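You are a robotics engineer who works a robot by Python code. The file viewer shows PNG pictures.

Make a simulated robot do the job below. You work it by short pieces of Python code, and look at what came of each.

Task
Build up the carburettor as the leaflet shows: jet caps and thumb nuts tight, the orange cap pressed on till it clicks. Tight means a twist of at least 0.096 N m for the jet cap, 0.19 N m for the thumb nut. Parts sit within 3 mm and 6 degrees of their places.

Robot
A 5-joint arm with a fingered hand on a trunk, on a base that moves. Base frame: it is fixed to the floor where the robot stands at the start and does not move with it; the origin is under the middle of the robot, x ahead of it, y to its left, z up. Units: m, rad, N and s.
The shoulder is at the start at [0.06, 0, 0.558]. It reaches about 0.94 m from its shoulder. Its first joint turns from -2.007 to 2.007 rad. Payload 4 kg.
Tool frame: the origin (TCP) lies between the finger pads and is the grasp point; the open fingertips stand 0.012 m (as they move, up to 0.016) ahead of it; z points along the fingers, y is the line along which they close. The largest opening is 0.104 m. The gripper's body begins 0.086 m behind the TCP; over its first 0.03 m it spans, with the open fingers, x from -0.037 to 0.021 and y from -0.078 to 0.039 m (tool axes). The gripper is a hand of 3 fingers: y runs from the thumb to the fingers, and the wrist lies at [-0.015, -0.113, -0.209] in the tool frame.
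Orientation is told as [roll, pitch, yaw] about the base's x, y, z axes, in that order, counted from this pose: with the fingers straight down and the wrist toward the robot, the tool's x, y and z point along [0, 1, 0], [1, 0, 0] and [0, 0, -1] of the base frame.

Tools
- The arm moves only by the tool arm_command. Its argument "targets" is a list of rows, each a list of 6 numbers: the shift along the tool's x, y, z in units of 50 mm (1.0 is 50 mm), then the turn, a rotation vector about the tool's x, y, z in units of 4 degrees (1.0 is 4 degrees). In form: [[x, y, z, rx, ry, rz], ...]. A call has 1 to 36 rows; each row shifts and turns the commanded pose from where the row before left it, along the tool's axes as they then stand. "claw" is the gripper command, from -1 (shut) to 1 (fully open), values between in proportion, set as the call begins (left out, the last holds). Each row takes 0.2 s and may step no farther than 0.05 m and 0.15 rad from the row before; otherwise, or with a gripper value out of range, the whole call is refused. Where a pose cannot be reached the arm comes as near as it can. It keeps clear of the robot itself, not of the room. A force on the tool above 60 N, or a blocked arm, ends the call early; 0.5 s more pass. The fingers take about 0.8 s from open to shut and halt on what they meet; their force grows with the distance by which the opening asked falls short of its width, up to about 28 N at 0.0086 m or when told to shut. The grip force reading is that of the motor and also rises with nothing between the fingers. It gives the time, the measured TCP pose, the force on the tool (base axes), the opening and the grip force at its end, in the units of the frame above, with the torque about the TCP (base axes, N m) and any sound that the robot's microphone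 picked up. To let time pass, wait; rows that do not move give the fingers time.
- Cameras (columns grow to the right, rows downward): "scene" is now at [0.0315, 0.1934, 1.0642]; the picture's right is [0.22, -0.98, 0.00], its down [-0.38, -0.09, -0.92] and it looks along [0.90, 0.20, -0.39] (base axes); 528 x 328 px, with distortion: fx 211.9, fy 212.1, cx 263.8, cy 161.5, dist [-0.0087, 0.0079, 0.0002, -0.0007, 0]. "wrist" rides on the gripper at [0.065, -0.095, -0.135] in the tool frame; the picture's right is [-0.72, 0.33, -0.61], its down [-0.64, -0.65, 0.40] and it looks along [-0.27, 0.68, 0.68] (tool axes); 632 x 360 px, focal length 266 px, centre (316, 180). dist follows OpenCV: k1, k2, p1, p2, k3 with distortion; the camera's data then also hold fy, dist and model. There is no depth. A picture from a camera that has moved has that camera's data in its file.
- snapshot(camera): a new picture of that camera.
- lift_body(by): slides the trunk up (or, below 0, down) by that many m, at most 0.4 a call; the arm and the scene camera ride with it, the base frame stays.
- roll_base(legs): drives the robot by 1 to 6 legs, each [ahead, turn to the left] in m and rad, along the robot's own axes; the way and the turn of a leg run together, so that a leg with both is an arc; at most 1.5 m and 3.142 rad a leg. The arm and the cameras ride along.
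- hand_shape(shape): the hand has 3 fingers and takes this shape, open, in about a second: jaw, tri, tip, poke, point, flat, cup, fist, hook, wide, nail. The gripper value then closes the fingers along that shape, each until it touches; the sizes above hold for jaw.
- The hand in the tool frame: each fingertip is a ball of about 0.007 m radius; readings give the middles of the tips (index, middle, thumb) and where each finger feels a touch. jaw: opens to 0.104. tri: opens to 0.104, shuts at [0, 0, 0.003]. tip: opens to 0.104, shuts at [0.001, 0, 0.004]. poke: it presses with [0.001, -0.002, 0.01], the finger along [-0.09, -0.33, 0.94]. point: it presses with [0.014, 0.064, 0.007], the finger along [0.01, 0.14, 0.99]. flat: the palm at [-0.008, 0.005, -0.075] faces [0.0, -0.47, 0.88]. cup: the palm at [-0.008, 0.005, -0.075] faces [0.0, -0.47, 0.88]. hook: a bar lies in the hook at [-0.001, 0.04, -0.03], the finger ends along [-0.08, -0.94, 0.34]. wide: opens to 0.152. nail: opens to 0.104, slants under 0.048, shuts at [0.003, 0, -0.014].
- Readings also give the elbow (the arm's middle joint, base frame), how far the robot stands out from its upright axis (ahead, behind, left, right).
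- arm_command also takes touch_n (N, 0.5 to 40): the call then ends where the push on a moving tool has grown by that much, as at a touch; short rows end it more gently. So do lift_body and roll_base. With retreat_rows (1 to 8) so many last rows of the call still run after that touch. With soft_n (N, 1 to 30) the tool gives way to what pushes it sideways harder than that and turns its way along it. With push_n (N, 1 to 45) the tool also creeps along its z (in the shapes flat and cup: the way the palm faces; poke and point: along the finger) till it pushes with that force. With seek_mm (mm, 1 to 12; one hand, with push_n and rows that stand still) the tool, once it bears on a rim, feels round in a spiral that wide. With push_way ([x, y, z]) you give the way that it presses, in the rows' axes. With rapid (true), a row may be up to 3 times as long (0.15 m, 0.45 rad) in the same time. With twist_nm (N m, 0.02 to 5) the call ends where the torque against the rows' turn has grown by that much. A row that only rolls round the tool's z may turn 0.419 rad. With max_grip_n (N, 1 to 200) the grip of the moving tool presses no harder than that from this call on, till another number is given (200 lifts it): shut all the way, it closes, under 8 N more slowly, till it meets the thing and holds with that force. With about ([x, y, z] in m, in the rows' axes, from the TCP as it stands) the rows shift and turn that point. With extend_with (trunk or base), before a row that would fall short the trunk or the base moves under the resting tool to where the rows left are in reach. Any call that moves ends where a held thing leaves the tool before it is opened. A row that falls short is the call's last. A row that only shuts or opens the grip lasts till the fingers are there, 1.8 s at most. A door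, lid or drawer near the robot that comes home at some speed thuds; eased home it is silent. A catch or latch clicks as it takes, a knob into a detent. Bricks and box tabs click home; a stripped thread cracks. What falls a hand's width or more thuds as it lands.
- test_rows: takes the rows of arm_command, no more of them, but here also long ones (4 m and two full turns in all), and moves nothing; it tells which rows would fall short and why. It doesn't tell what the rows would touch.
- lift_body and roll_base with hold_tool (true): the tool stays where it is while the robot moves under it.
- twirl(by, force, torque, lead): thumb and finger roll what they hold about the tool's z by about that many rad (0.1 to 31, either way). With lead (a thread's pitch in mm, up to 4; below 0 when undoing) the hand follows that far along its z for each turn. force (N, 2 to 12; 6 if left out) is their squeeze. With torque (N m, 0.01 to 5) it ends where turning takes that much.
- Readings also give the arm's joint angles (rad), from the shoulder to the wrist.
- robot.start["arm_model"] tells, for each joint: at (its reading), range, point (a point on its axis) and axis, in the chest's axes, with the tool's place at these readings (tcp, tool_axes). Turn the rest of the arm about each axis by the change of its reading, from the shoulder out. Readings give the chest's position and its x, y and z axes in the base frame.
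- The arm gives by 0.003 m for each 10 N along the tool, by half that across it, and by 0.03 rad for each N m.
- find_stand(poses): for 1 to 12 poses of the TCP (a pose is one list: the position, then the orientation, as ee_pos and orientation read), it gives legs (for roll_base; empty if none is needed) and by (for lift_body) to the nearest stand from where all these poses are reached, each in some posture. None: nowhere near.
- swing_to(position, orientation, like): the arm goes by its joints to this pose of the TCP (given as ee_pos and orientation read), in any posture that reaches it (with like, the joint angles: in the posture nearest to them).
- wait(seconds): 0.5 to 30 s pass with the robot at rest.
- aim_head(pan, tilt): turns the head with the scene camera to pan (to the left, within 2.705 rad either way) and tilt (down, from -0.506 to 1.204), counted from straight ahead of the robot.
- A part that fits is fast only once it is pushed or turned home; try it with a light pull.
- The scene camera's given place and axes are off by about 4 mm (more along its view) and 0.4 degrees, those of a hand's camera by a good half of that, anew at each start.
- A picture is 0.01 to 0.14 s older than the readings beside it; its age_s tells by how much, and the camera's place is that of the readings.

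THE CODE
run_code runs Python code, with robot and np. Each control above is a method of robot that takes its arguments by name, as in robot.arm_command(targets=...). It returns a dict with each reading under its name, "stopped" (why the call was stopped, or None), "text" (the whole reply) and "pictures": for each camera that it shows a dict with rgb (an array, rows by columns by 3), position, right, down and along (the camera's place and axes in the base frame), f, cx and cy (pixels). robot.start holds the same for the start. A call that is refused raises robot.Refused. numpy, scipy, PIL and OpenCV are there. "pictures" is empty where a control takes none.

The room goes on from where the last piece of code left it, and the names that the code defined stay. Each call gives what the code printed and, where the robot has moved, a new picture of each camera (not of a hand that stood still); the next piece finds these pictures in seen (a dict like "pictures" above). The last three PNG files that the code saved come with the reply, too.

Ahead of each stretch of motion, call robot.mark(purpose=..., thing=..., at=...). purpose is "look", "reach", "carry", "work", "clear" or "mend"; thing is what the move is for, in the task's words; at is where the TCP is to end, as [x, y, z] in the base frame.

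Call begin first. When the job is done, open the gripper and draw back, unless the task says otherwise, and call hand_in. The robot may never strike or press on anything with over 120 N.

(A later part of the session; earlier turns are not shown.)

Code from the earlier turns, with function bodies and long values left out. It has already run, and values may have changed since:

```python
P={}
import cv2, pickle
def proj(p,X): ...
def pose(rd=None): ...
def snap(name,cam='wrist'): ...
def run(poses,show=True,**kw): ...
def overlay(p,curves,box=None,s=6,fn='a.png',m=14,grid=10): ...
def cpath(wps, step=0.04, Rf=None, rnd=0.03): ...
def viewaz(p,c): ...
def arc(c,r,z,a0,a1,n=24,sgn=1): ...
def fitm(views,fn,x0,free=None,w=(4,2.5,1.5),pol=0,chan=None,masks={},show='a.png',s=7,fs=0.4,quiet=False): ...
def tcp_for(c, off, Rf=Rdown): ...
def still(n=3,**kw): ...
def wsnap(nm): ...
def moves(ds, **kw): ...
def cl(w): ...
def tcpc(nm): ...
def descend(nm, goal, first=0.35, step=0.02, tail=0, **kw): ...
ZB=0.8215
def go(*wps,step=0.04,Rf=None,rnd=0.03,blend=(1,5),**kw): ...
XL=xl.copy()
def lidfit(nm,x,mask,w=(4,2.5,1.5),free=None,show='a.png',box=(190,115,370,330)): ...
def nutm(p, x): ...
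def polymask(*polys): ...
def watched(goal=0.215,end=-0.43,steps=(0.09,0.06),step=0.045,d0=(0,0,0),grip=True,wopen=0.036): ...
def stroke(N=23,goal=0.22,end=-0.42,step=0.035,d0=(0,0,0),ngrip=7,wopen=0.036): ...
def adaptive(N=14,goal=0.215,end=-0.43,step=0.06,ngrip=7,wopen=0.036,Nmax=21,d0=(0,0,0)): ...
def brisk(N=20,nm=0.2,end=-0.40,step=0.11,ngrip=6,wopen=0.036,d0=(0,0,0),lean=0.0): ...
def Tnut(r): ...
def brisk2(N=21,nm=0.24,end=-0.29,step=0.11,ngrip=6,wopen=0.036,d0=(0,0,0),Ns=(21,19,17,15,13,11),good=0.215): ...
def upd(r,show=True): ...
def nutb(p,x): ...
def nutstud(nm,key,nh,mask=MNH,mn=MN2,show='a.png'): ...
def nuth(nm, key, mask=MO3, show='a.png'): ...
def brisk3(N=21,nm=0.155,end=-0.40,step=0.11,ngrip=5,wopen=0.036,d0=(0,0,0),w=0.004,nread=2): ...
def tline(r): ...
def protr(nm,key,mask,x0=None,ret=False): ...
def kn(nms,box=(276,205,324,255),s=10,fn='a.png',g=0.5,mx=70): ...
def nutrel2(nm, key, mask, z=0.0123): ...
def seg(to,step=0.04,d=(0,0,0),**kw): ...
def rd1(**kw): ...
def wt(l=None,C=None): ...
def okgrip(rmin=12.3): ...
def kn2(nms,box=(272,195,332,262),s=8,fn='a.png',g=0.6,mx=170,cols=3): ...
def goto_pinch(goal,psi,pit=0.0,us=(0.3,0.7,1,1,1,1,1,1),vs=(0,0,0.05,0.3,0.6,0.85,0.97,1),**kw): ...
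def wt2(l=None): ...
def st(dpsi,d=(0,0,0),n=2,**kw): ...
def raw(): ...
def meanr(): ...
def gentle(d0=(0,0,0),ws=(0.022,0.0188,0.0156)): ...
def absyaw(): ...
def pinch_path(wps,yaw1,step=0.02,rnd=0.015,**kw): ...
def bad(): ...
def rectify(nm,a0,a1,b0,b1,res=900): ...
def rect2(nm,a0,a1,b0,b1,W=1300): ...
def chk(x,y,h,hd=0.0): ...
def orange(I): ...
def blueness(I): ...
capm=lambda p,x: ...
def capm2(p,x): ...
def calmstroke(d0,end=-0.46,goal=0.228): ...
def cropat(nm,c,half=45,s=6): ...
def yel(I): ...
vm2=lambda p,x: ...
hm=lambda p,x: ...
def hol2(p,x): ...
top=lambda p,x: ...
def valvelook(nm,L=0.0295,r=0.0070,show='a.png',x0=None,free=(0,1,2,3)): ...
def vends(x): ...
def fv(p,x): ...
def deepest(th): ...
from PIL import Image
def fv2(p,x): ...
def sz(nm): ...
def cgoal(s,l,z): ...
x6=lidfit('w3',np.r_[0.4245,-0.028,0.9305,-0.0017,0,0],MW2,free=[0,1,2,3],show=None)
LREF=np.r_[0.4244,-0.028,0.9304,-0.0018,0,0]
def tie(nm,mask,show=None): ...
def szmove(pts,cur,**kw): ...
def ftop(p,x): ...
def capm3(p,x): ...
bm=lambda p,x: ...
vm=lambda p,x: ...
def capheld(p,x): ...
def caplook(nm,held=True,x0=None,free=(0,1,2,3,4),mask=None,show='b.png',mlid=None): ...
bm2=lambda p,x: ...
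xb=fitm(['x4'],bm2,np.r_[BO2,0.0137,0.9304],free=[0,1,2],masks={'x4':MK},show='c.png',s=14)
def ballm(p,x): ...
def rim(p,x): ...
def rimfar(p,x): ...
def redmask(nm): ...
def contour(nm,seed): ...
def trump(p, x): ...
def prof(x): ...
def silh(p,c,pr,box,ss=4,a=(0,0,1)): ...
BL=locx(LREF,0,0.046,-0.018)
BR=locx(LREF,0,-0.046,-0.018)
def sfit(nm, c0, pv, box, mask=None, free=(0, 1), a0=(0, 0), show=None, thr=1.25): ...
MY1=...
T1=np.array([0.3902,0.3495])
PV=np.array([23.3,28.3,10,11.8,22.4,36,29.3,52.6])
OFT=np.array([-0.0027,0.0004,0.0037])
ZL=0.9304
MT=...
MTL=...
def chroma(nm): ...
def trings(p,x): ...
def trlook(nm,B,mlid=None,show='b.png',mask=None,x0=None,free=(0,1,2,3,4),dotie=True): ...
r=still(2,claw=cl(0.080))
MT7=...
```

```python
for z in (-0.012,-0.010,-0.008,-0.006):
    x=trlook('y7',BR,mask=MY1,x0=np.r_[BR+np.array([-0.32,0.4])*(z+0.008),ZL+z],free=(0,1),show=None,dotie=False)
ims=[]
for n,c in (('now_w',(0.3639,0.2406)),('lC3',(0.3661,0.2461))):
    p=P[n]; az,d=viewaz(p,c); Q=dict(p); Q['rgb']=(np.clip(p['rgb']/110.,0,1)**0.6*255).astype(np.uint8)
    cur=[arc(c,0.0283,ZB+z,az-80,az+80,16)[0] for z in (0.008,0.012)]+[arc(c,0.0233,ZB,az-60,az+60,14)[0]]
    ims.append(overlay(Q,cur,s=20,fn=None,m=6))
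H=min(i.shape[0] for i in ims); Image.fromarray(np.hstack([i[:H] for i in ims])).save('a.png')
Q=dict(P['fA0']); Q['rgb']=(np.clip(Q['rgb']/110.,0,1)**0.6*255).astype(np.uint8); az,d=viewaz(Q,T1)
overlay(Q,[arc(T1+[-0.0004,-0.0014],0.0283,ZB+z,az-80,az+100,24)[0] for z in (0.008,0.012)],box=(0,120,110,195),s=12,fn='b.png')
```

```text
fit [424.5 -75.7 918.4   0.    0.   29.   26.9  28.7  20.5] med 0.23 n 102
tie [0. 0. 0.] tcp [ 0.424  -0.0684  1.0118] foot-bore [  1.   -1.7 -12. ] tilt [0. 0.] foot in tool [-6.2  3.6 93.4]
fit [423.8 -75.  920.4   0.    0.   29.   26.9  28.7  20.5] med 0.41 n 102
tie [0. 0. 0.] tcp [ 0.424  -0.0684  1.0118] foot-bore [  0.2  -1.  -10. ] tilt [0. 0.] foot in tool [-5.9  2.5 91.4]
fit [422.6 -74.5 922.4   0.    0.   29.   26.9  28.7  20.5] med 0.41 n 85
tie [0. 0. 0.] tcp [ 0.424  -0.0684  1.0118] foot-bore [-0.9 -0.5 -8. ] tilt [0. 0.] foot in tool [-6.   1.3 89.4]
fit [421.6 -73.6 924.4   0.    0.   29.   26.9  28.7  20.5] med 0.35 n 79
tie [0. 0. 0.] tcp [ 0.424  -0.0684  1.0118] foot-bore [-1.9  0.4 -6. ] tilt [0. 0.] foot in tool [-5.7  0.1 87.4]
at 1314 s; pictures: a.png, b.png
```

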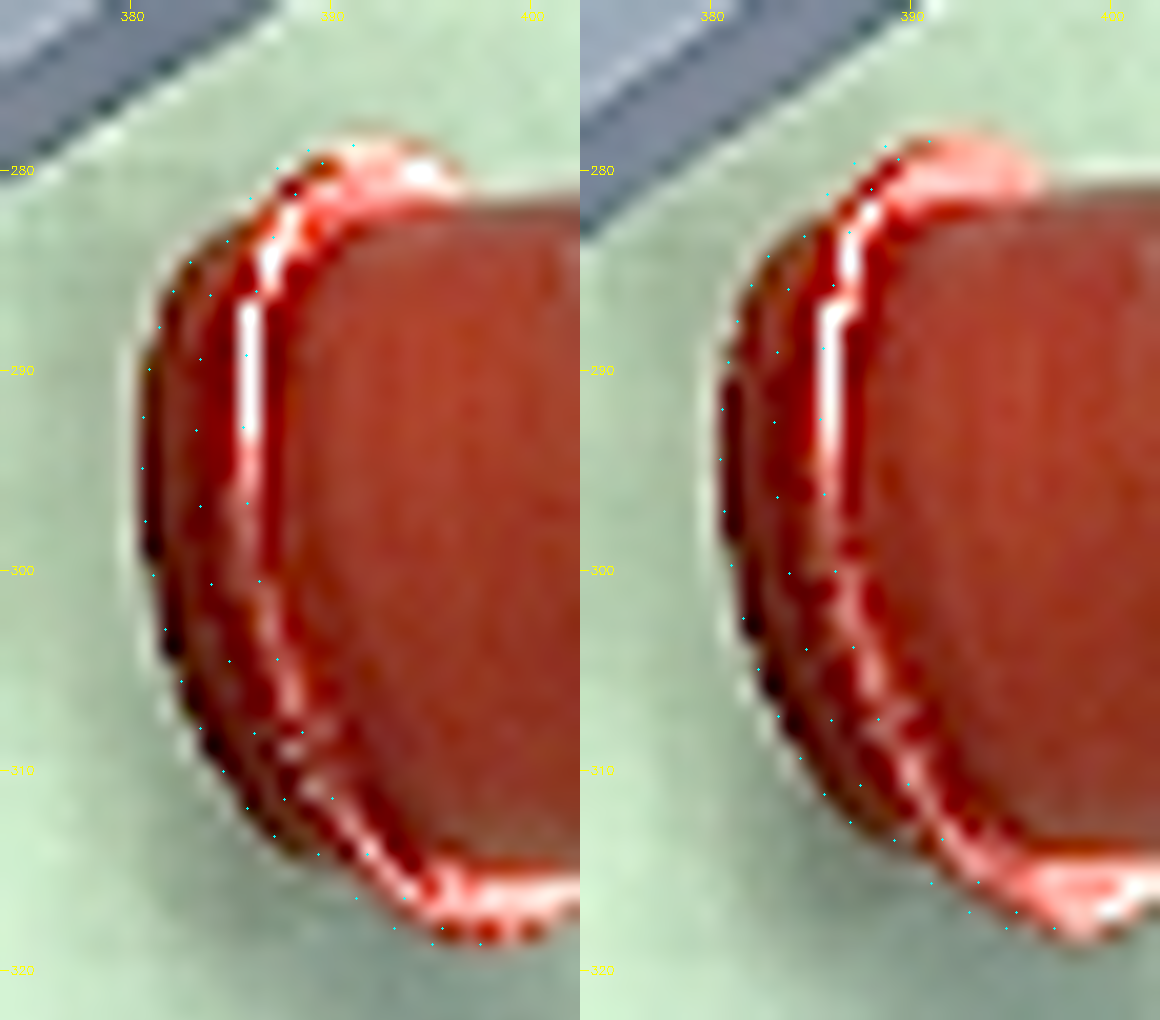

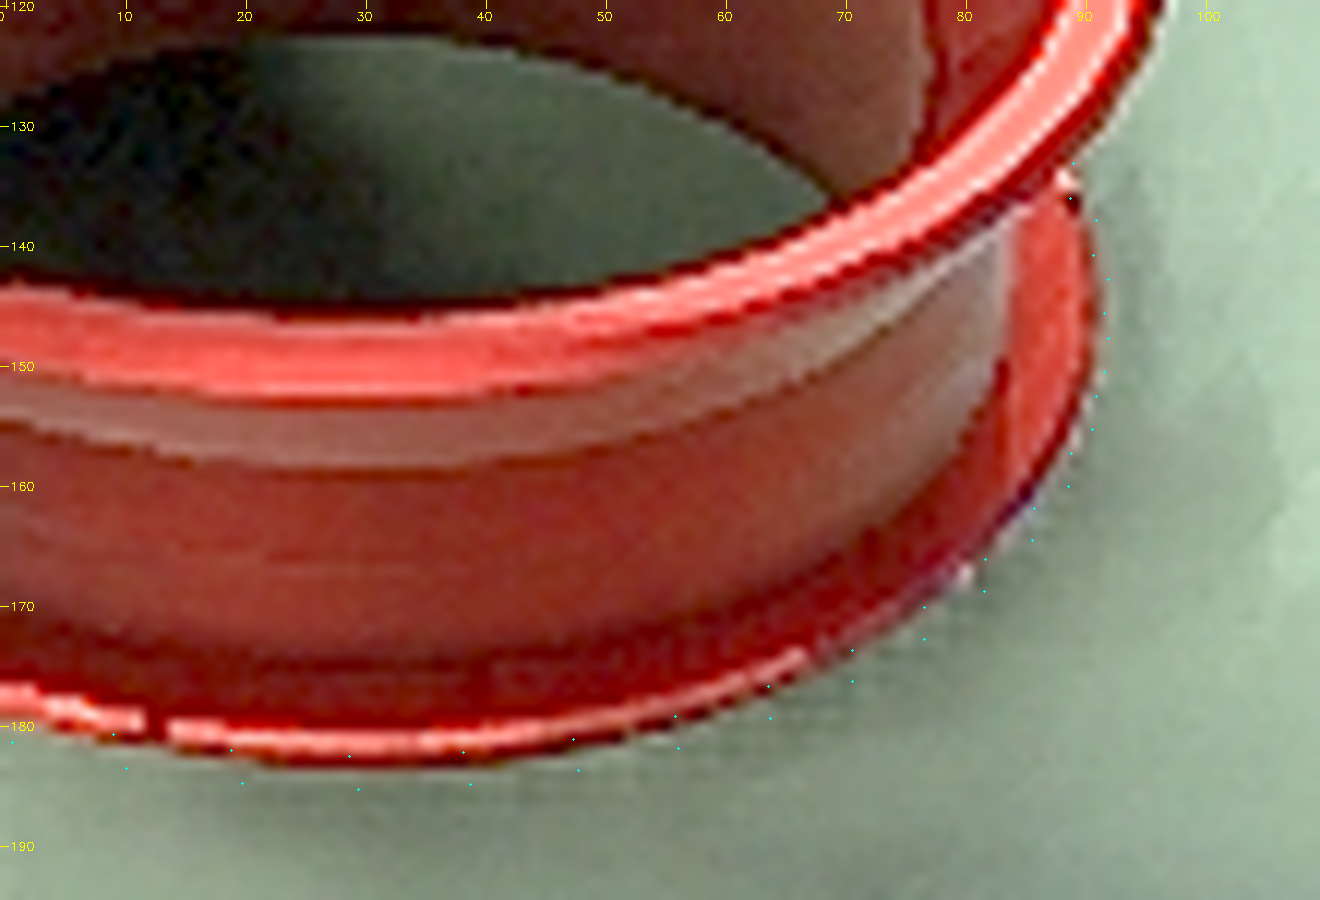

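```python
gT=tcp_for(np.r_[T1,ZB+0.0468],OFT); print(gT)
robot.mark(purpose='reach',thing='red trumpet',at=gT.tolist())
go([0.405,0.12,1.012],[gT[0],gT[1]-0.004,0.965],[gT[0],gT[1],0.912],step=0.036,rnd=0.05)
wsnap('z1')
vB=sfit('z1',np.r_[T1,ZB],PV,(210,190,322,300),MY1,free=(0,1),show='b.png'); print(tcpc('z1'))
```

```text
[0.3886 0.3517 0.872 ]
t 1317.8 pos [0.3885, 0.3528, 0.9115] ori [0.0, 0.0, 0.465] F [0.4, -1.0, 0.1] T [-0.01, 0.01, -0.01] w 0.0798 g 0.0 stop None
   err [-0.126   1.0701 -0.5   ] [ 0.      0.     -0.0026]
z1 [390.4 349.5 821.5   0.    0.   23.3  28.3  10.   11.8  22.4  36.   29.3  52.6] cost 3.45
[0.3889 0.3529 0.9118]
at 1318 s; pictures: scene, wrist, b.png
```

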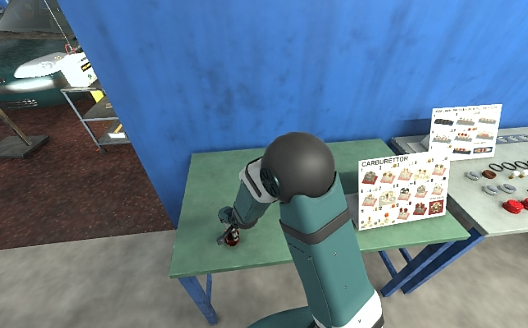

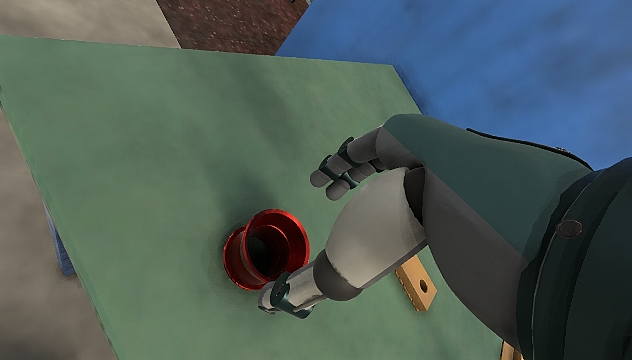

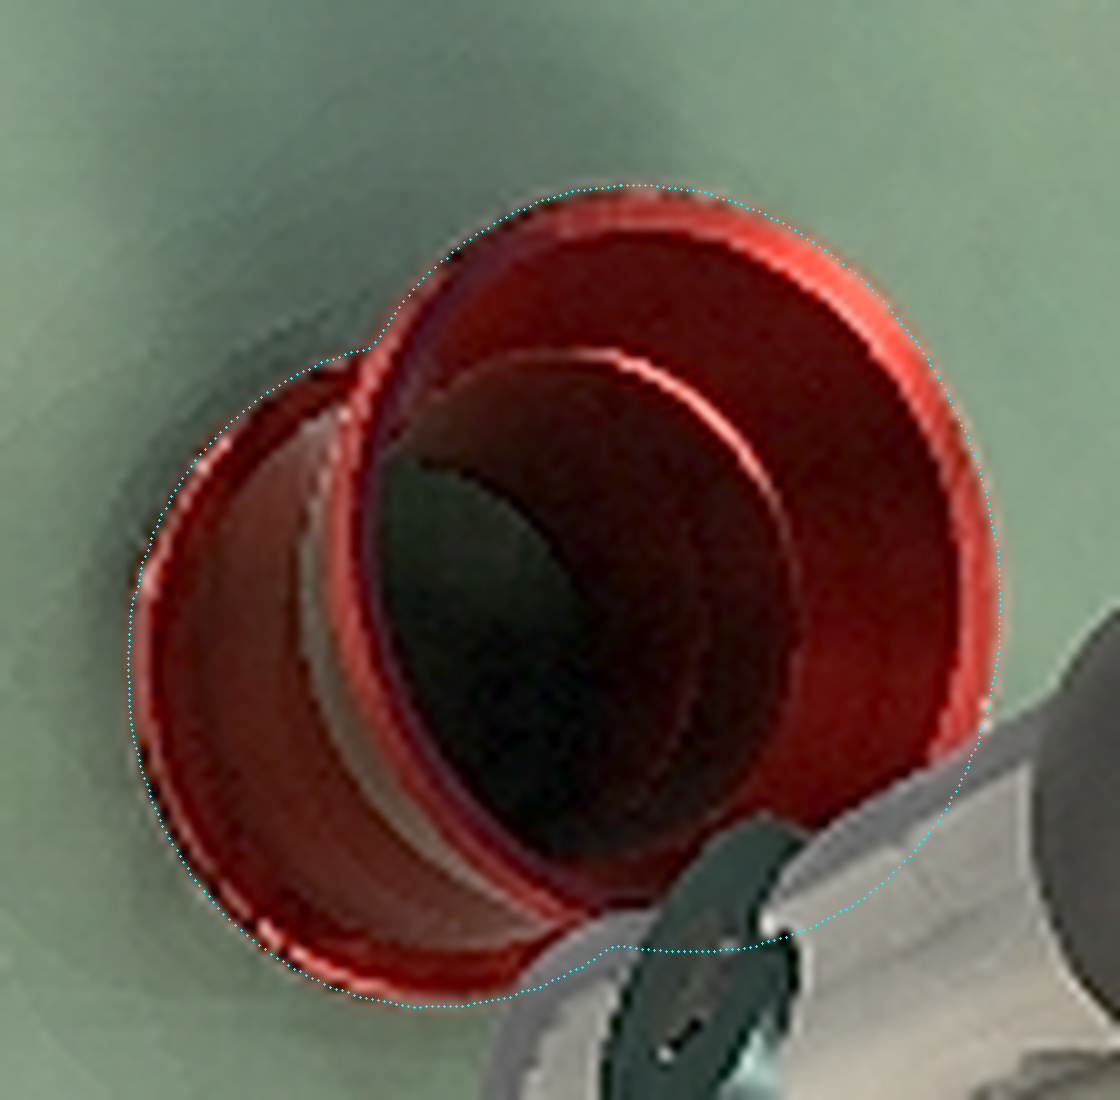

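```python
T1=np.array([0.3904,0.3495]); gT=tcp_for(np.r_[T1,ZB+0.0465],OFT); print(gT-tcpc('z1'))
descend('z1',gT,first=0.5,step=0.014,touch_n=4)
wsnap('z2')
v=sfit('z2',np.r_[T1,ZB],PV,(215,165,350,305),MY1,free=(0,1,2),show=None)
tp,tR=pose(P['z2']['rd']); o=tR.T@(v[:3]/1000+[0,0,0.0468]-tcpc('z2'))*1000; print('axis at grip height in tool',o)
if np.linalg.norm(o[:2]-OFT[:2]*1000)<2.5 and abs(o[2]-4)<2:
    r=still(4,claw=cl(0.047),max_grip_n=6); print(r['fingertips'],r.get('touch'))
    wsnap('z3'); x=trlook('z3',T1,dotie=False,show=None); kn2(['z3'],box=(230,160,370,320),s=5,cols=1,mx=200,g=0.7)
```

```text
[-0.0001 -0.0012 -0.0401]
t 1319.7 pos [0.3884, 0.3516, 0.871] ori [-0.001, 0.001, 0.465] F [-0.1, 0.0, 0.5] T [-0.02, -0.02, -0.02] w 0.0798 g 0.1 stop None
z2 [391.  349.5 820.4   0.    0.   23.3  28.3  10.   11.8  22.4  36.   29.3  52.6] cost 2.48
axis at grip height in tool [-2.9868  1.2579  3.6788]
t 1321.2 pos [0.3884, 0.3516, 0.8713] ori [-0.001, 0.001, 0.465] F [-0.5, 0.4, -0.1] T [-0.01, -0.02, 0.0] w 0.0514 g 6.3 stop None
[[0.0064, 0.032, 0.0036], [-0.0109, 0.0331, 0.0038], [-0.0004, -0.0329, 0.0032]] [[0.0048, 0.028, 0.002], [-0.009, 0.0283, 0.0022], [0.0003, -0.0282, -0.0003]]
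fit [391.4 349.6 821.5  -0.3   0.3  29.   26.9  28.7  20.5] med 0.19 n 81
tie [0. 0. 0.] tcp [0.3885 0.3515 0.8711] foot-bore [   1.     0.1 -108.9] tilt [-0.3  0.3] foot in tool [-3.   1.8 49.6]
at 1321 s; pictures: scene, wrist, a.png
```

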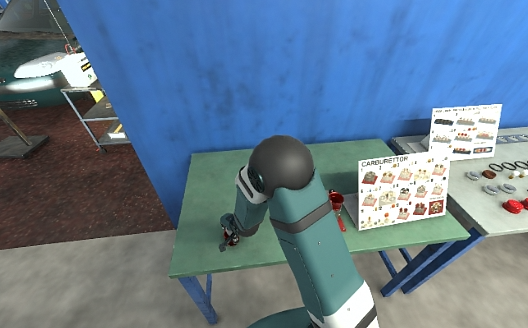

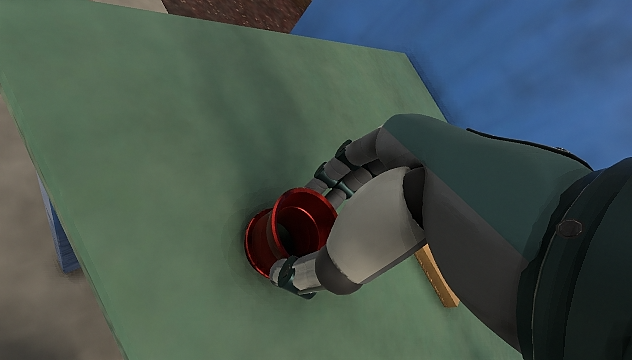

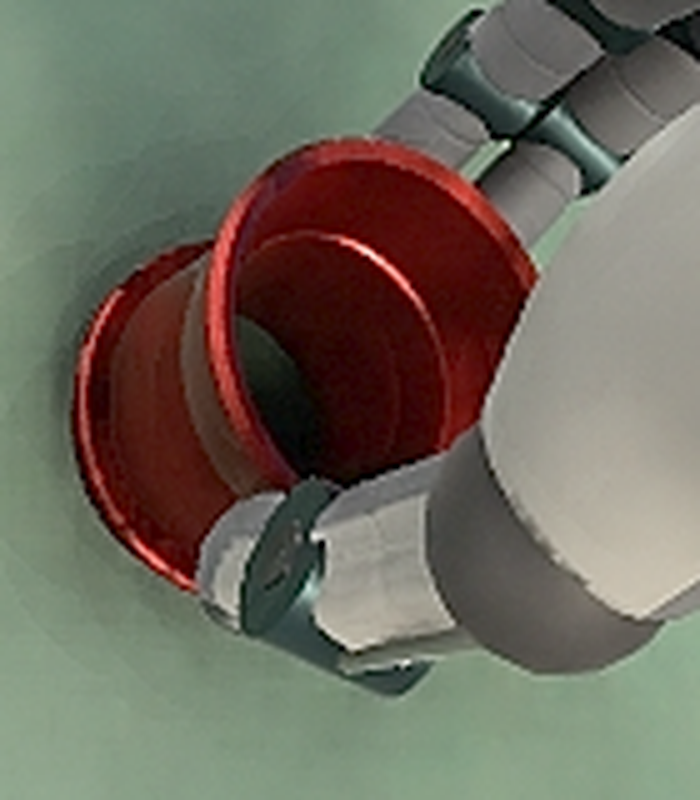

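```python
OFB=np.array([-0.0029,0.0012,0.0492])
gL=tcp_for(np.r_[BL,ZL+0.022],OFB); print(gL)
robot.mark(purpose='carry',thing='red trumpet',at=(gL-[0,0,0.032]).tolist())
p0=pose()[0]
ps=cpath([p0+[0.002,0,0.07],[0.402,0.22,1.022],[gL[0],gL[1]+0.012,1.026],gL],0.03,None,0.04); print(np.array([p for p,_ in ps]).round(3))
r=run(ps); print(r['fingertips'],r.get('touch'))
wsnap('z4')
Image.fromarray(cv2.resize(P['z4']['rgb'][120:360,150:470],None,fx=4,fy=4,interpolation=cv2.INTER_LANCZOS4)).save('a.png')
```

```text
[0.4249 0.0211 1.0016]
[[0.389 0.352 0.885]
 [0.39  0.351 0.911]
 [0.391 0.343 0.939]
 [0.393 0.323 0.959]
 [0.395 0.298 0.974]
 [0.397 0.273 0.989]
 [0.4   0.248 1.004]
 [0.402 0.222 1.016]
 [0.405 0.193 1.022]
 [0.409 0.164 1.023]
 [0.412 0.135 1.024]
 [0.416 0.106 1.024]
 [0.419 0.077 1.025]
 [0.423 0.048 1.026]
 [0.425 0.027 1.014]
 [0.425 0.021 1.002]]
t 1324.8 pos [0.4259, 0.0224, 0.9997] ori [0.003, 0.008, -0.278] F [-1.5, -0.3, -1.2] T [0.03, 0.01, 0.0] w 0.051 g 6.1 stop None
   err [ 1.0382  1.2904 -1.9   ] [ 0.0051  0.0069 -0.0026]
[[0.0064, 0.032, 0.0036], [-0.0109, 0.0331, 0.0038], [-0.0004, -0.0329, 0.0032]] [[0.0049, 0.0277, 0.0017], [-0.0104, 0.0278, 0.002], [0.0006, -0.0285, -0.0004]]
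at 1325 s; pictures: scene, wrist, a.png
```

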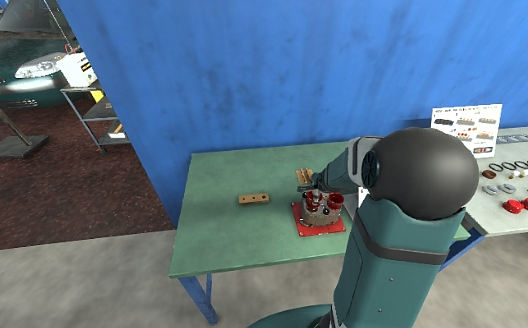

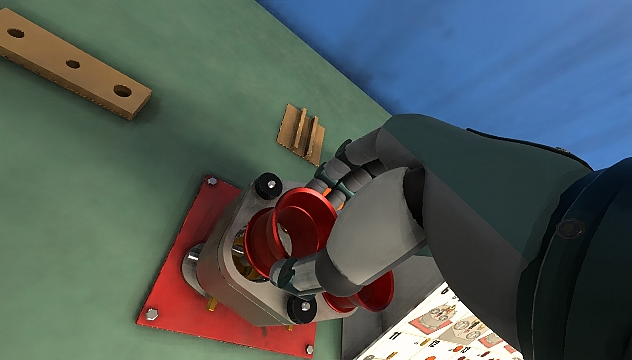

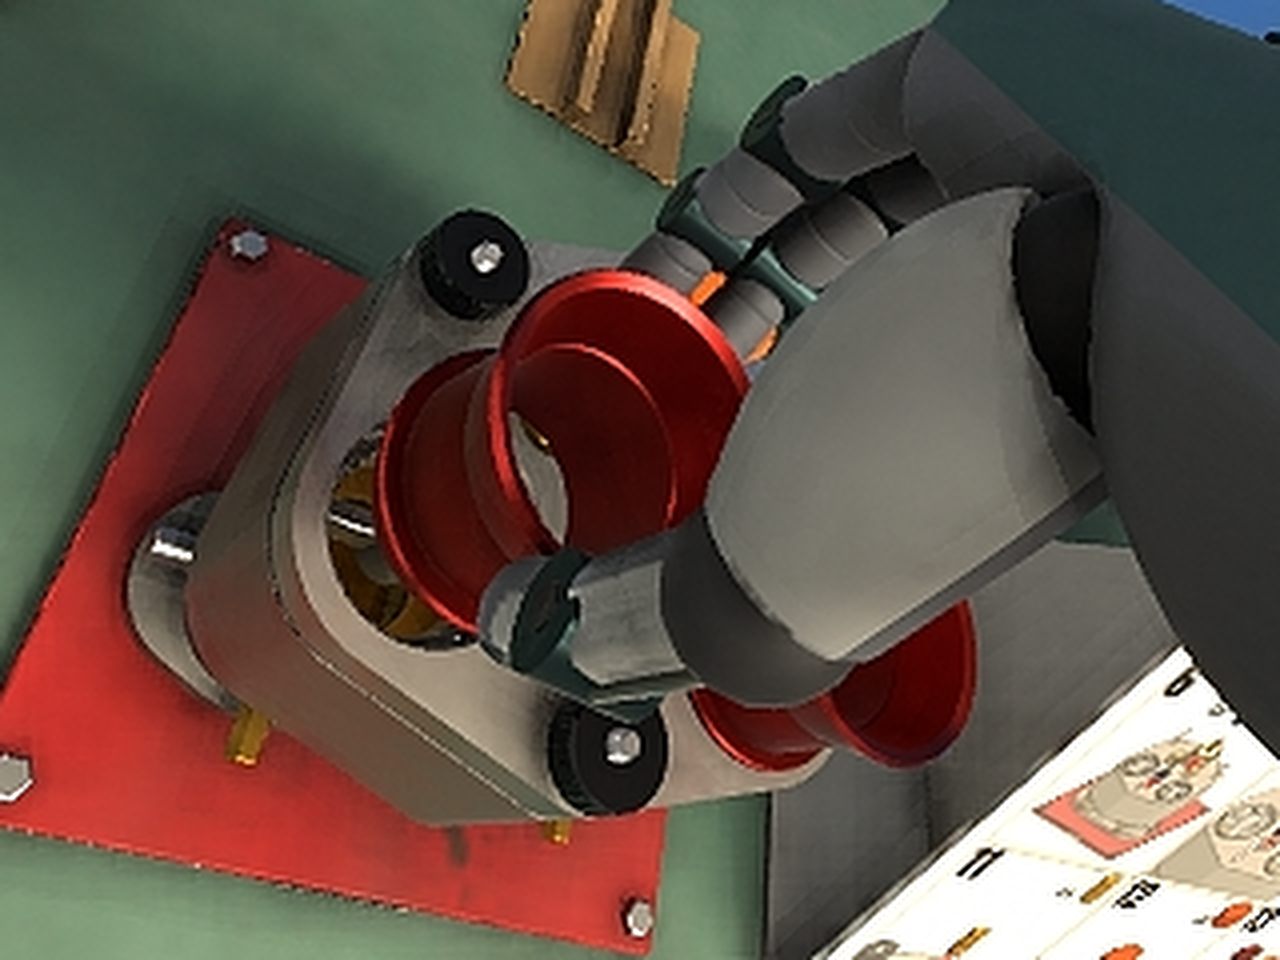

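```python
MZ=MT|polymask([(242,240),(247,218),(268,205),(280,190),(305,184),(336,205),(336,260),(270,282),(250,270)])|polymask([(320,285),(400,260),(400,320),(335,318)])
MZL=MZ|polymask([(250,170),(286,170),(286,203),(250,203)])|polymask([(283,290),(320,290),(320,328),(283,328)])
x6=lidfit('z4',LREF.copy(),MZL,free=[0,1,2],show='c.png'); print((x6-LREF)[:3]*1000)
# nut tops calibrated in tied pictures
def nutm(p,x): 
    az,d=viewaz(p,x[:2]); return [arc(x[:2],x[3],x[2],az+80,az+280,30)]+[arc(x[:2],x[3],x[2]-0.0115,az-70,az+70,20)]
NN={}
for k,c in (('L',(0.484,0.029)),('F',(0.391,-0.027))):
    NN[k]=fitm(['y5','y7'],nutm,np.r_[c,ZL+0.0123,0.0125],w=(3,2,1.2),show=None)
def refm(p,x):
    d=np.array(x[:3]); o=[]
    for k in NN: o+=nutm(p,NN[k]+np.r_[d,0])
    az,_=viewaz(p,BL); o+=[arc(BL+d[:2],RB,ZL+d[2],az-70,az+70,40)]
    return o
xb=fitm(['y5','y7','y6'],lambda p,x:[arc(x[:2],x[2],ZL,0,360,60)],np.r_[BL,0.025],w=(2,1.5,1.2),show=None); RB=xb[2]; print('bore',xb,BL)
d=fitm(['z4'],refm,[0,0,0],masks={'z4':MZ},w=(3,2,1.2),show='b.png',s=7)
```

```text
Traceback (most recent call last):
  File "code444", line 3, in <module>
    x6=lidfit('z4',LREF.copy(),MZL,free=[0,1,2],show='c.png'); print((x6-LREF)[:3]*1000)
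  File "code175", line 3, in lidfit
    LV[nm]=lidvis(nm,x,gL)
           ~~~~~~^^^^^^^^^
  File "code174", line 12, in lidvis
    R=R6f(x); pl=R.T@(P[nm]['position']-x[:3]); cur=lidL({'position':pl},g); n0=len(cur)-len(hullm(np.zeros(3),0,g[4:8])); keep=[]
                                                    ~~~~^^^^^^^^^^^^^^^^^^^
  File "code174", line 4, in lidL
    for a,b,r in [(0,.046,g[0]),(0,-.046,g[0]),(.036,.024,g[1]),(.036,-.024,g[1]),(-.004,0,g[2]),(-.034,0,g[3]),(.058,.058,g[3]),(.058,-.058,g[3])]:
                                                                                                          ~^^^
IndexError: index 3 is out of bounds for axis 0 with size 3
at 1325 s; pictures: none, as the robot has not moved
```

```python
gLeft=gL.copy()
for k,v in list(globals().items()):
    if isinstance(v,np.ndarray) and v.ndim==1 and 8<=len(v)<=24 and v.dtype==float and np.any(np.abs(v-0.0243)<0.0012): print(k,v)
```

```text
xg [ 0.6734 -0.0537  0.8407  0.0003  0.025   0.011   0.0091  0.0192  0.0039  0.0315  0.0143  0.0125  0.0278 -0.034   0.0578  0.0577]
x0 [0.3725 0.2465 0.0235 0.0275 0.8305 0.0235 0.8545 0.0295 0.8705 0.8215]
XG [ 0.6758 -0.0521  0.8379 -0.0016  0.0251  0.011   0.0094  0.0187  0.0036  0.0323  0.0144  0.0125  0.0282 -0.0345  0.0583  0.0579]
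XL [ 0.7628  0.3646  0.8325 -0.3188  0.0243  0.0107  0.0087  0.0035  0.0325  0.0133  0.0131  0.0285  0.014   0.018   0.0078  0.0654]
xg2 [ 0.6745 -0.0519  0.8393 -0.0021  0.025   0.011   0.0091  0.0192  0.0039  0.0315  0.0143  0.0125  0.0278 -0.034   0.0578  0.0577]
XG2 [ 0.6745 -0.0519  0.8393 -0.0021  0.025   0.011   0.0091  0.0192  0.0039  0.0315  0.0143  0.0125  0.0278 -0.034   0.0578  0.0577]
dd [0.0976 0.0848 0.1435 0.0806 0.0424 0.1977 0.2116 0.21   0.0241]
gG [-0.0039  0.065  -0.034   0.0581  0.0578  0.036   0.0241  0.025   0.0091  0.019   0.0038  0.0108  0.0004  0.0317  0.0128  0.0127  0.0283]
xt0 [0.367  0.2455 0.0235 0.0275 0.8305 0.0235 0.8545 0.0295 0.8705 0.8215]
at 1325 s; pictures: none, as the robot has not moved
```

```python
gL=np.r_[XL[4:15],0.011]; print(gL)
print((lidfit('y5',LREF.copy(),MTL,free=[0,1,2],show=None)-LREF)[:3]*1000)
x6=lidfit('z4',LREF.copy(),MZL,free=[0,1,2],show='c.png'); print((x6-LREF)[:3]*1000)
def nutm(p,x): 
    az,d=viewaz(p,x[:2]); return [arc(x[:2],x[3],x[2],az+80,az+280,30)]+[arc(x[:2],x[3],x[2]-0.0115,az-70,az+70,20)]
NN={}
for k,c in (('L',(0.484,0.029)),('F',(0.391,-0.027))):
    NN[k]=fitm(['y5','y7'],nutm,np.r_[c,ZL+0.0123,0.0125],w=(3,2,1.2),show=None)
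def refm(p,x):
    d=np.array(x[:3]); o=[]
    for k in NN: o+=nutm(p,NN[k]+np.r_[d,0])
    az,_=viewaz(p,BL); o+=[arc(BL+d[:2],0.0253,ZL+d[2],az-70,az+70,40)]
    return o
d=fitm(['y5'],refm,[0,0,0],masks={'y5':MTL},w=(3,2,1.2),show=None)
d=fitm(['z4'],refm,[0,0,0],masks={'z4':MZ},w=(3,2,1.2),show='b.png',s=7)
x=trlook('z4',BL,dotie=False,free=(0,1,3,4),show=None)
```

```text
[0.0243 0.0107 0.0087 0.0035 0.0325 0.0133 0.0131 0.0285 0.014  0.018  0.0078 0.011 ]
fit [424.8 -28.3 929.3  -1.8   0.    0. ] med 0.27 n 204
yaw,roll,pitch [-1.03  0.    0.  ]
[ 0.3898 -0.3462 -1.0845]
fit [426.1 -27.4 929.9  -1.8   0.    0. ] med 0.25 n 64
yaw,roll,pitch [-1.03  0.    0.  ]
[ 1.6544  0.5904 -0.4712]
fit [483.8  29.  942.7  11.9] med 0.3 n 100
fit [390.4 -27.7 941.9  12.2] med 0.16 n 100
fit [-0.  -0.   0.1] med 0.19 n 138
fit [1.  1.5 1.6] med 0.23 n 105
fit [425.9  19.9 951.6   0.5  -0.9  29.   26.9  28.7  20.5] med 0.26 n 91
tie [0. 0. 0.] tcp [0.4257 0.0222 1.0008] foot-bore [ 0.6  2.  21.2] tilt [ 0.6 -1.1] foot in tool [-2.2  1.1 49.2]
at 1325 s; pictures: c.png, b.png
```

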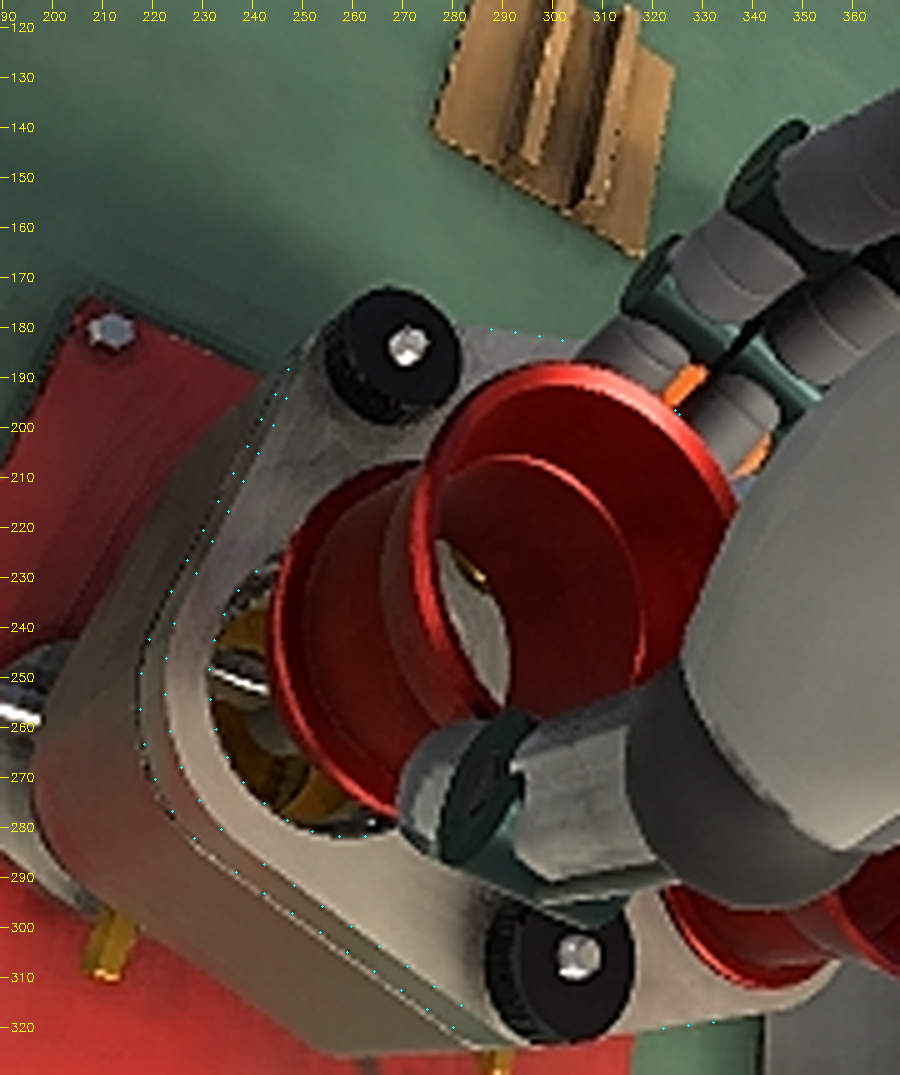

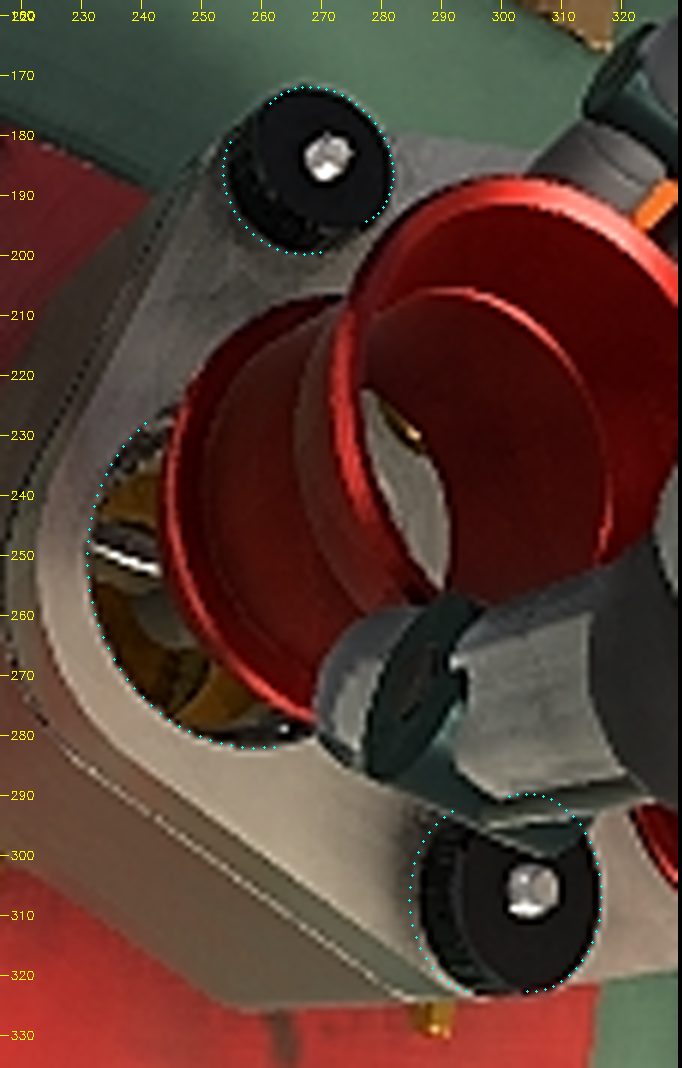

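```python
OFB=np.array([-0.0024,0.0011,0.0492])
moves([[0.0003,-0.0005,-0.004],[0.0002,-0.0003,-0.007],[0,0,-0.005]],touch_n=3)
wsnap('z5')
def zlook(nm):
    nb=[proj(P[nm],[[*NN[k][:2],ZL+0.006]])[0] for k in NN]
    M=MZ|polymask(*[[(u-19,v-19),(u+19,v-19),(u+19,v+19),(u-19,v+19)] for u,v in nb])
    a=(lidfit(nm,LREF.copy(),M,free=[0,1,2],show=None)-LREF)[:3]-np.array([0.39,-0.35,-1.08])/1000
    b=fitm([nm],refm,[0,0,0],masks={nm:MZ},w=(3,2,1.2),show='b.png',s=7)
    print(a*1000,b*1000); P[nm]['position']=P[nm]['position']-(a+b)/2
    return trlook(nm,BL,dotie=False,free=(0,1,3,4),show=None)
x=zlook('z5')
kn2(['z5'],box=(205,175,345,295),s=8,cols=1,mx=220,g=0.7)
```

```text
t 1325.9 pos [0.4264, 0.0196, 0.9843] ori [0.001, 0.008, -0.278] F [0.4, -0.3, -1.9] T [0.01, -0.02, 0.02] w 0.051 g 6.2 stop None
fit [425.8 -28.5 928.7  -1.8   0.    0. ] med 0.23 n 61
yaw,roll,pitch [-1.03  0.    0.  ]
fit [0.8 0.3 0. ] med 0.19 n 104
[ 1.0095 -0.1448 -0.6383] [0.7815 0.2759 0.0153]
fit [424.8  16.9 935.5   0.9  -0.8  29.   26.9  28.7  20.5] med 0.24 n 85
tie [0. 0. 0.] tcp [0.4254 0.0193 0.9848] foot-bore [-0.4 -1.1  5.1] tilt [ 1.  -0.9] foot in tool [-2.5  0.5 49.2]
at 1326 s; pictures: scene, wrist, b.png, a.png
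```

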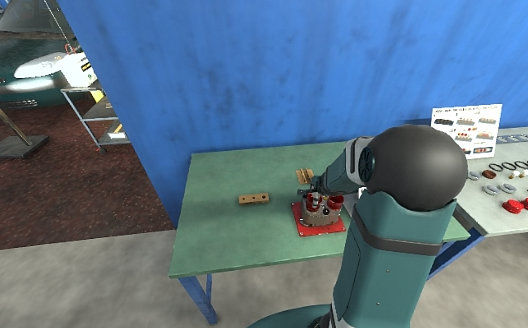

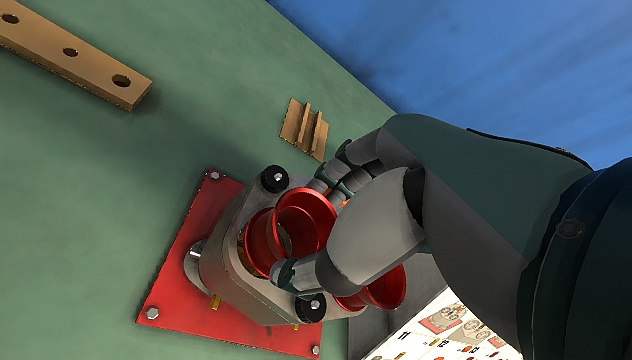

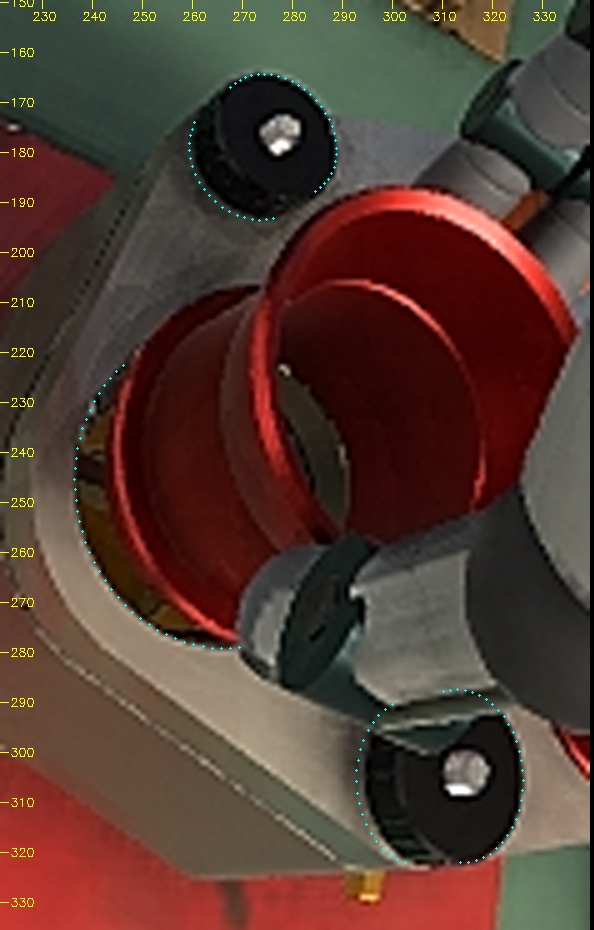

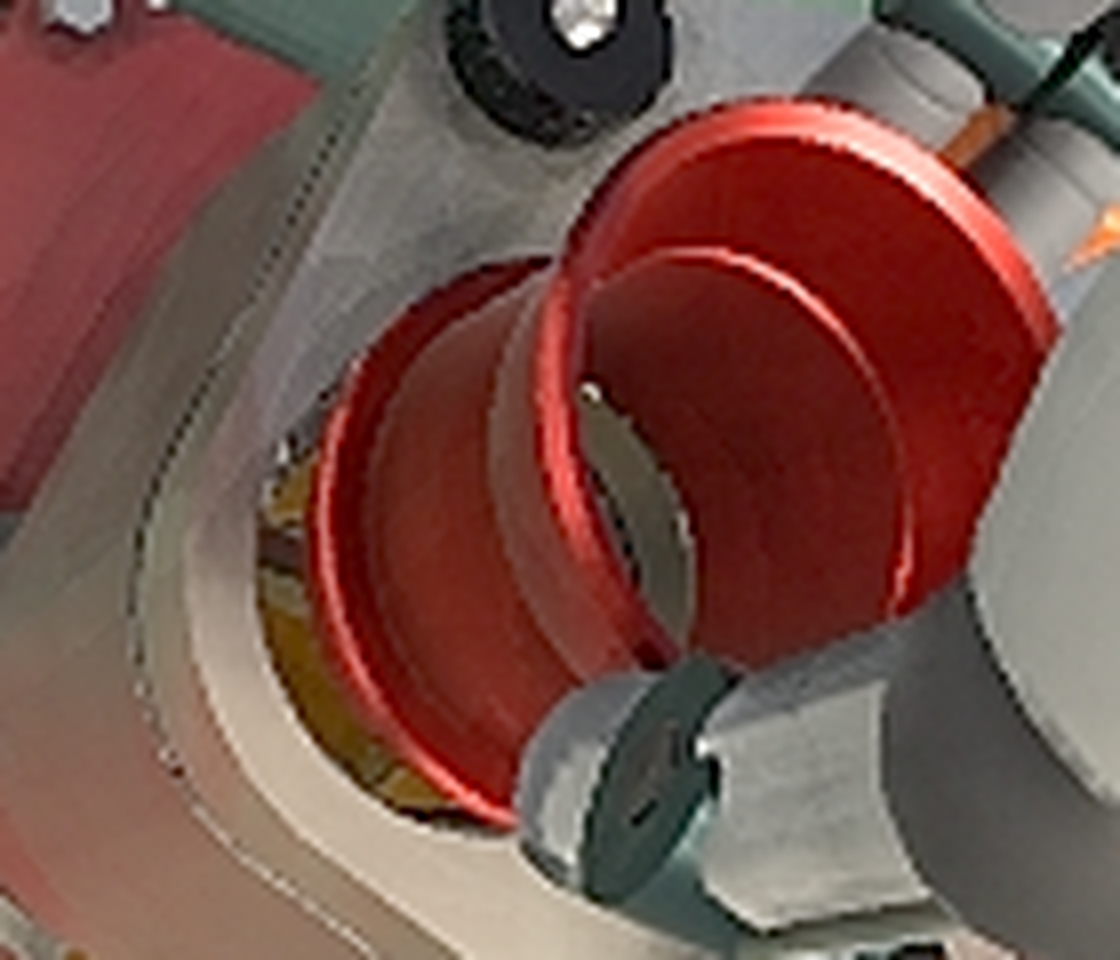

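```python
r=moves([[0.0002,0.0008,-0.0015]]+[[0,0,-0.002]]*6+[[0,0,-0.001]]*2,touch_n=3); print(r['fingertips'],r.get('touch'))
wsnap('z6'); x=zlook('z6')
kn2(['z6','y6'],box=(205,175,345,295),s=5,cols=2,mx=220,g=0.7)
```

```text
t 1328.1 pos [0.4272, 0.021, 0.9693] ori [0.001, 0.005, -0.277] F [-0.8, 0.2, 0.0] T [0.03, 0.0, -0.04] w 0.0454 g 1.0 stop None
[[0.0058, 0.0296, 0.0043], [-0.0111, 0.0289, 0.0039], [0.0003, -0.0313, 0.0035]] [[0.0055, 0.0271, 0.0032], None, [0.0009, -0.0285, -0.0002]]
fit [426.  -28.  930.1  -1.8   0.    0. ] med 0.17 n 47
yaw,roll,pitch [-1.03  0.    0.  ]
fit [1.5 0.1 1. ] med 0.51 n 68
[1.1769 0.3492 0.792 ] [1.5204 0.1107 1.0383]
fit [425.2  16.9 919.9   0.9   0.7  29.   26.9  28.7  20.5] med 0.14 n 85
tie [0. 0. 0.] tcp [0.4255 0.0205 0.9691] foot-bore [ -0.1  -1.1 -10.5] tilt [1.  0.8] foot in tool [-3.7  1.  49.2]
at 1328 s; pictures: scene, wrist, b.png, a.png
```

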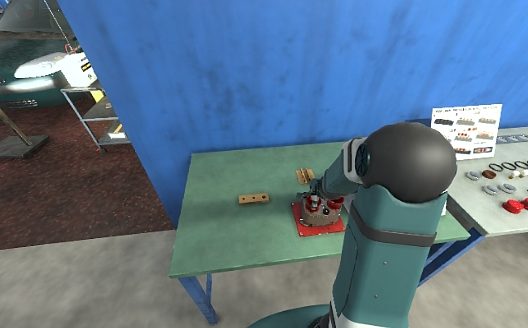

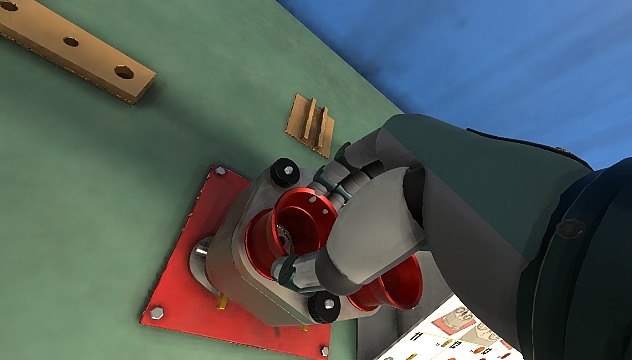

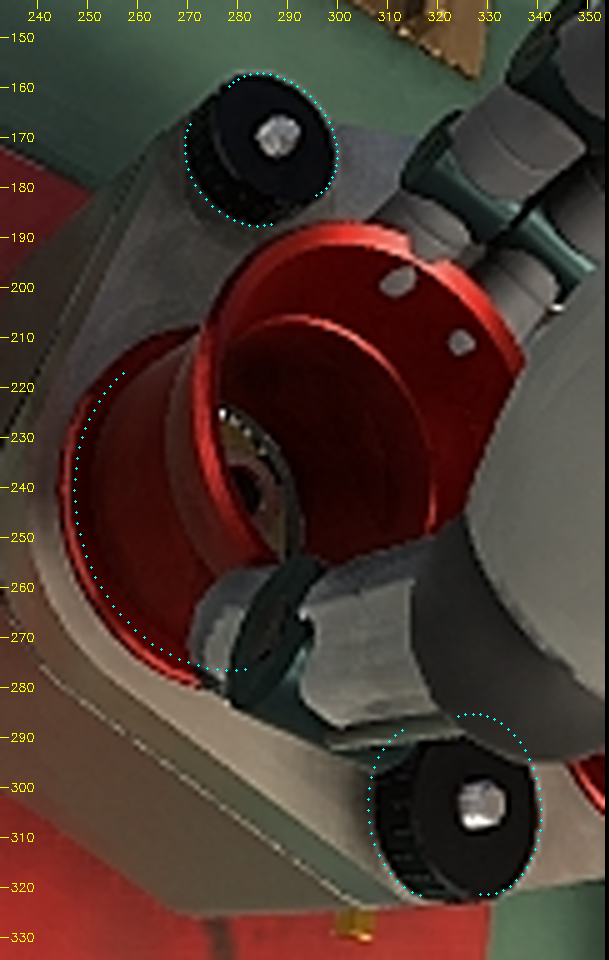

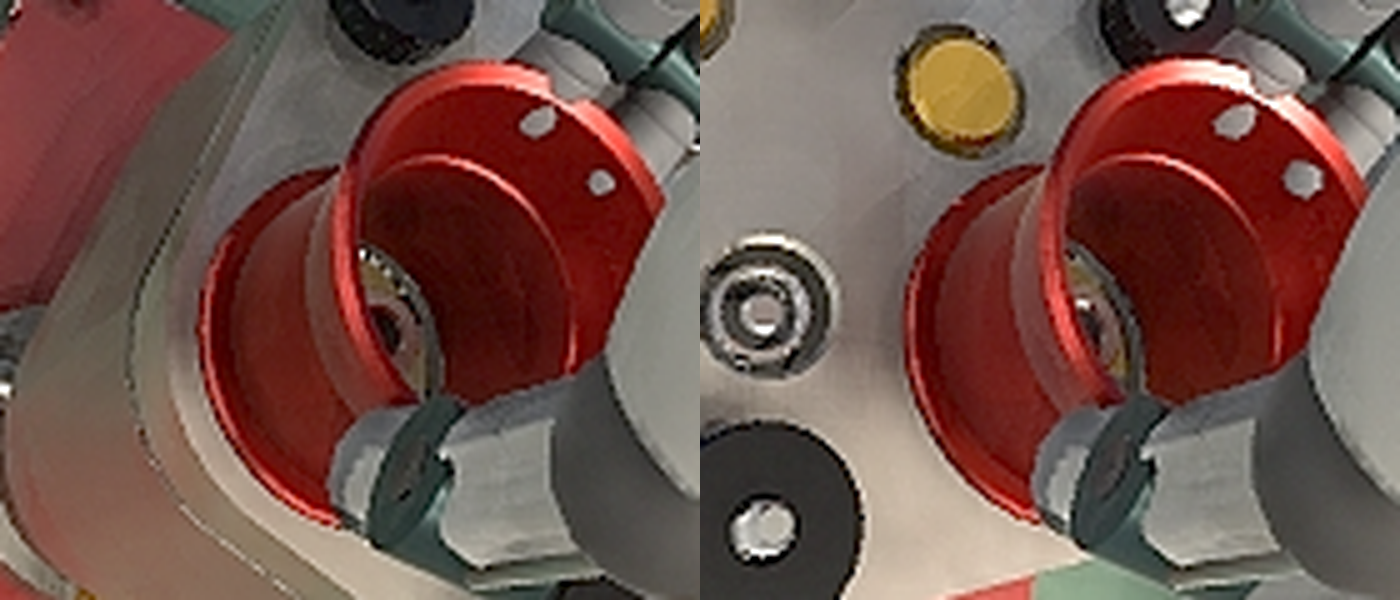

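```python
robot.mark(purpose='clear',thing='red trumpet',at=[0.405,-0.055,1.085])
r=still(2,claw=cl(0.080))
p0=pose()[0]
go(p0+[0,0,0.06],[0.405,-0.055,1.085],step=0.025,rnd=0.025)
wsnap('z7'); snap('z7s','scene')
Image.fromarray(cv2.resize(P['z7']['rgb'][150:360,60:340],None,fx=5,fy=5,interpolation=cv2.INTER_LANCZOS4)).save('a.png')
Image.fromarray(cropat('z7s',[0.43,-0.028,0.93],half=35,s=14)).save('b.png')
```

```text
t 1329.5 pos [0.4273, 0.0209, 0.9695] ori [0.001, 0.005, -0.277] F [-0.1, -0.7, 0.6] T [0.01, -0.02, -0.02] w 0.0814 g 0.1 stop None
t 1331.5 pos [0.4037, -0.0553, 1.0852] ori [-0.006, -0.001, -0.441] F [1.0, 0.1, 0.0] T [0.01, 0.0, 0.0] w 0.0814 g 0.0 stop None
   err [-1.3 -0.3  0.2] [-0.0058  0.0017  0.0052]
at 1332 s; pictures: scene, wrist, a.png, b.png
```

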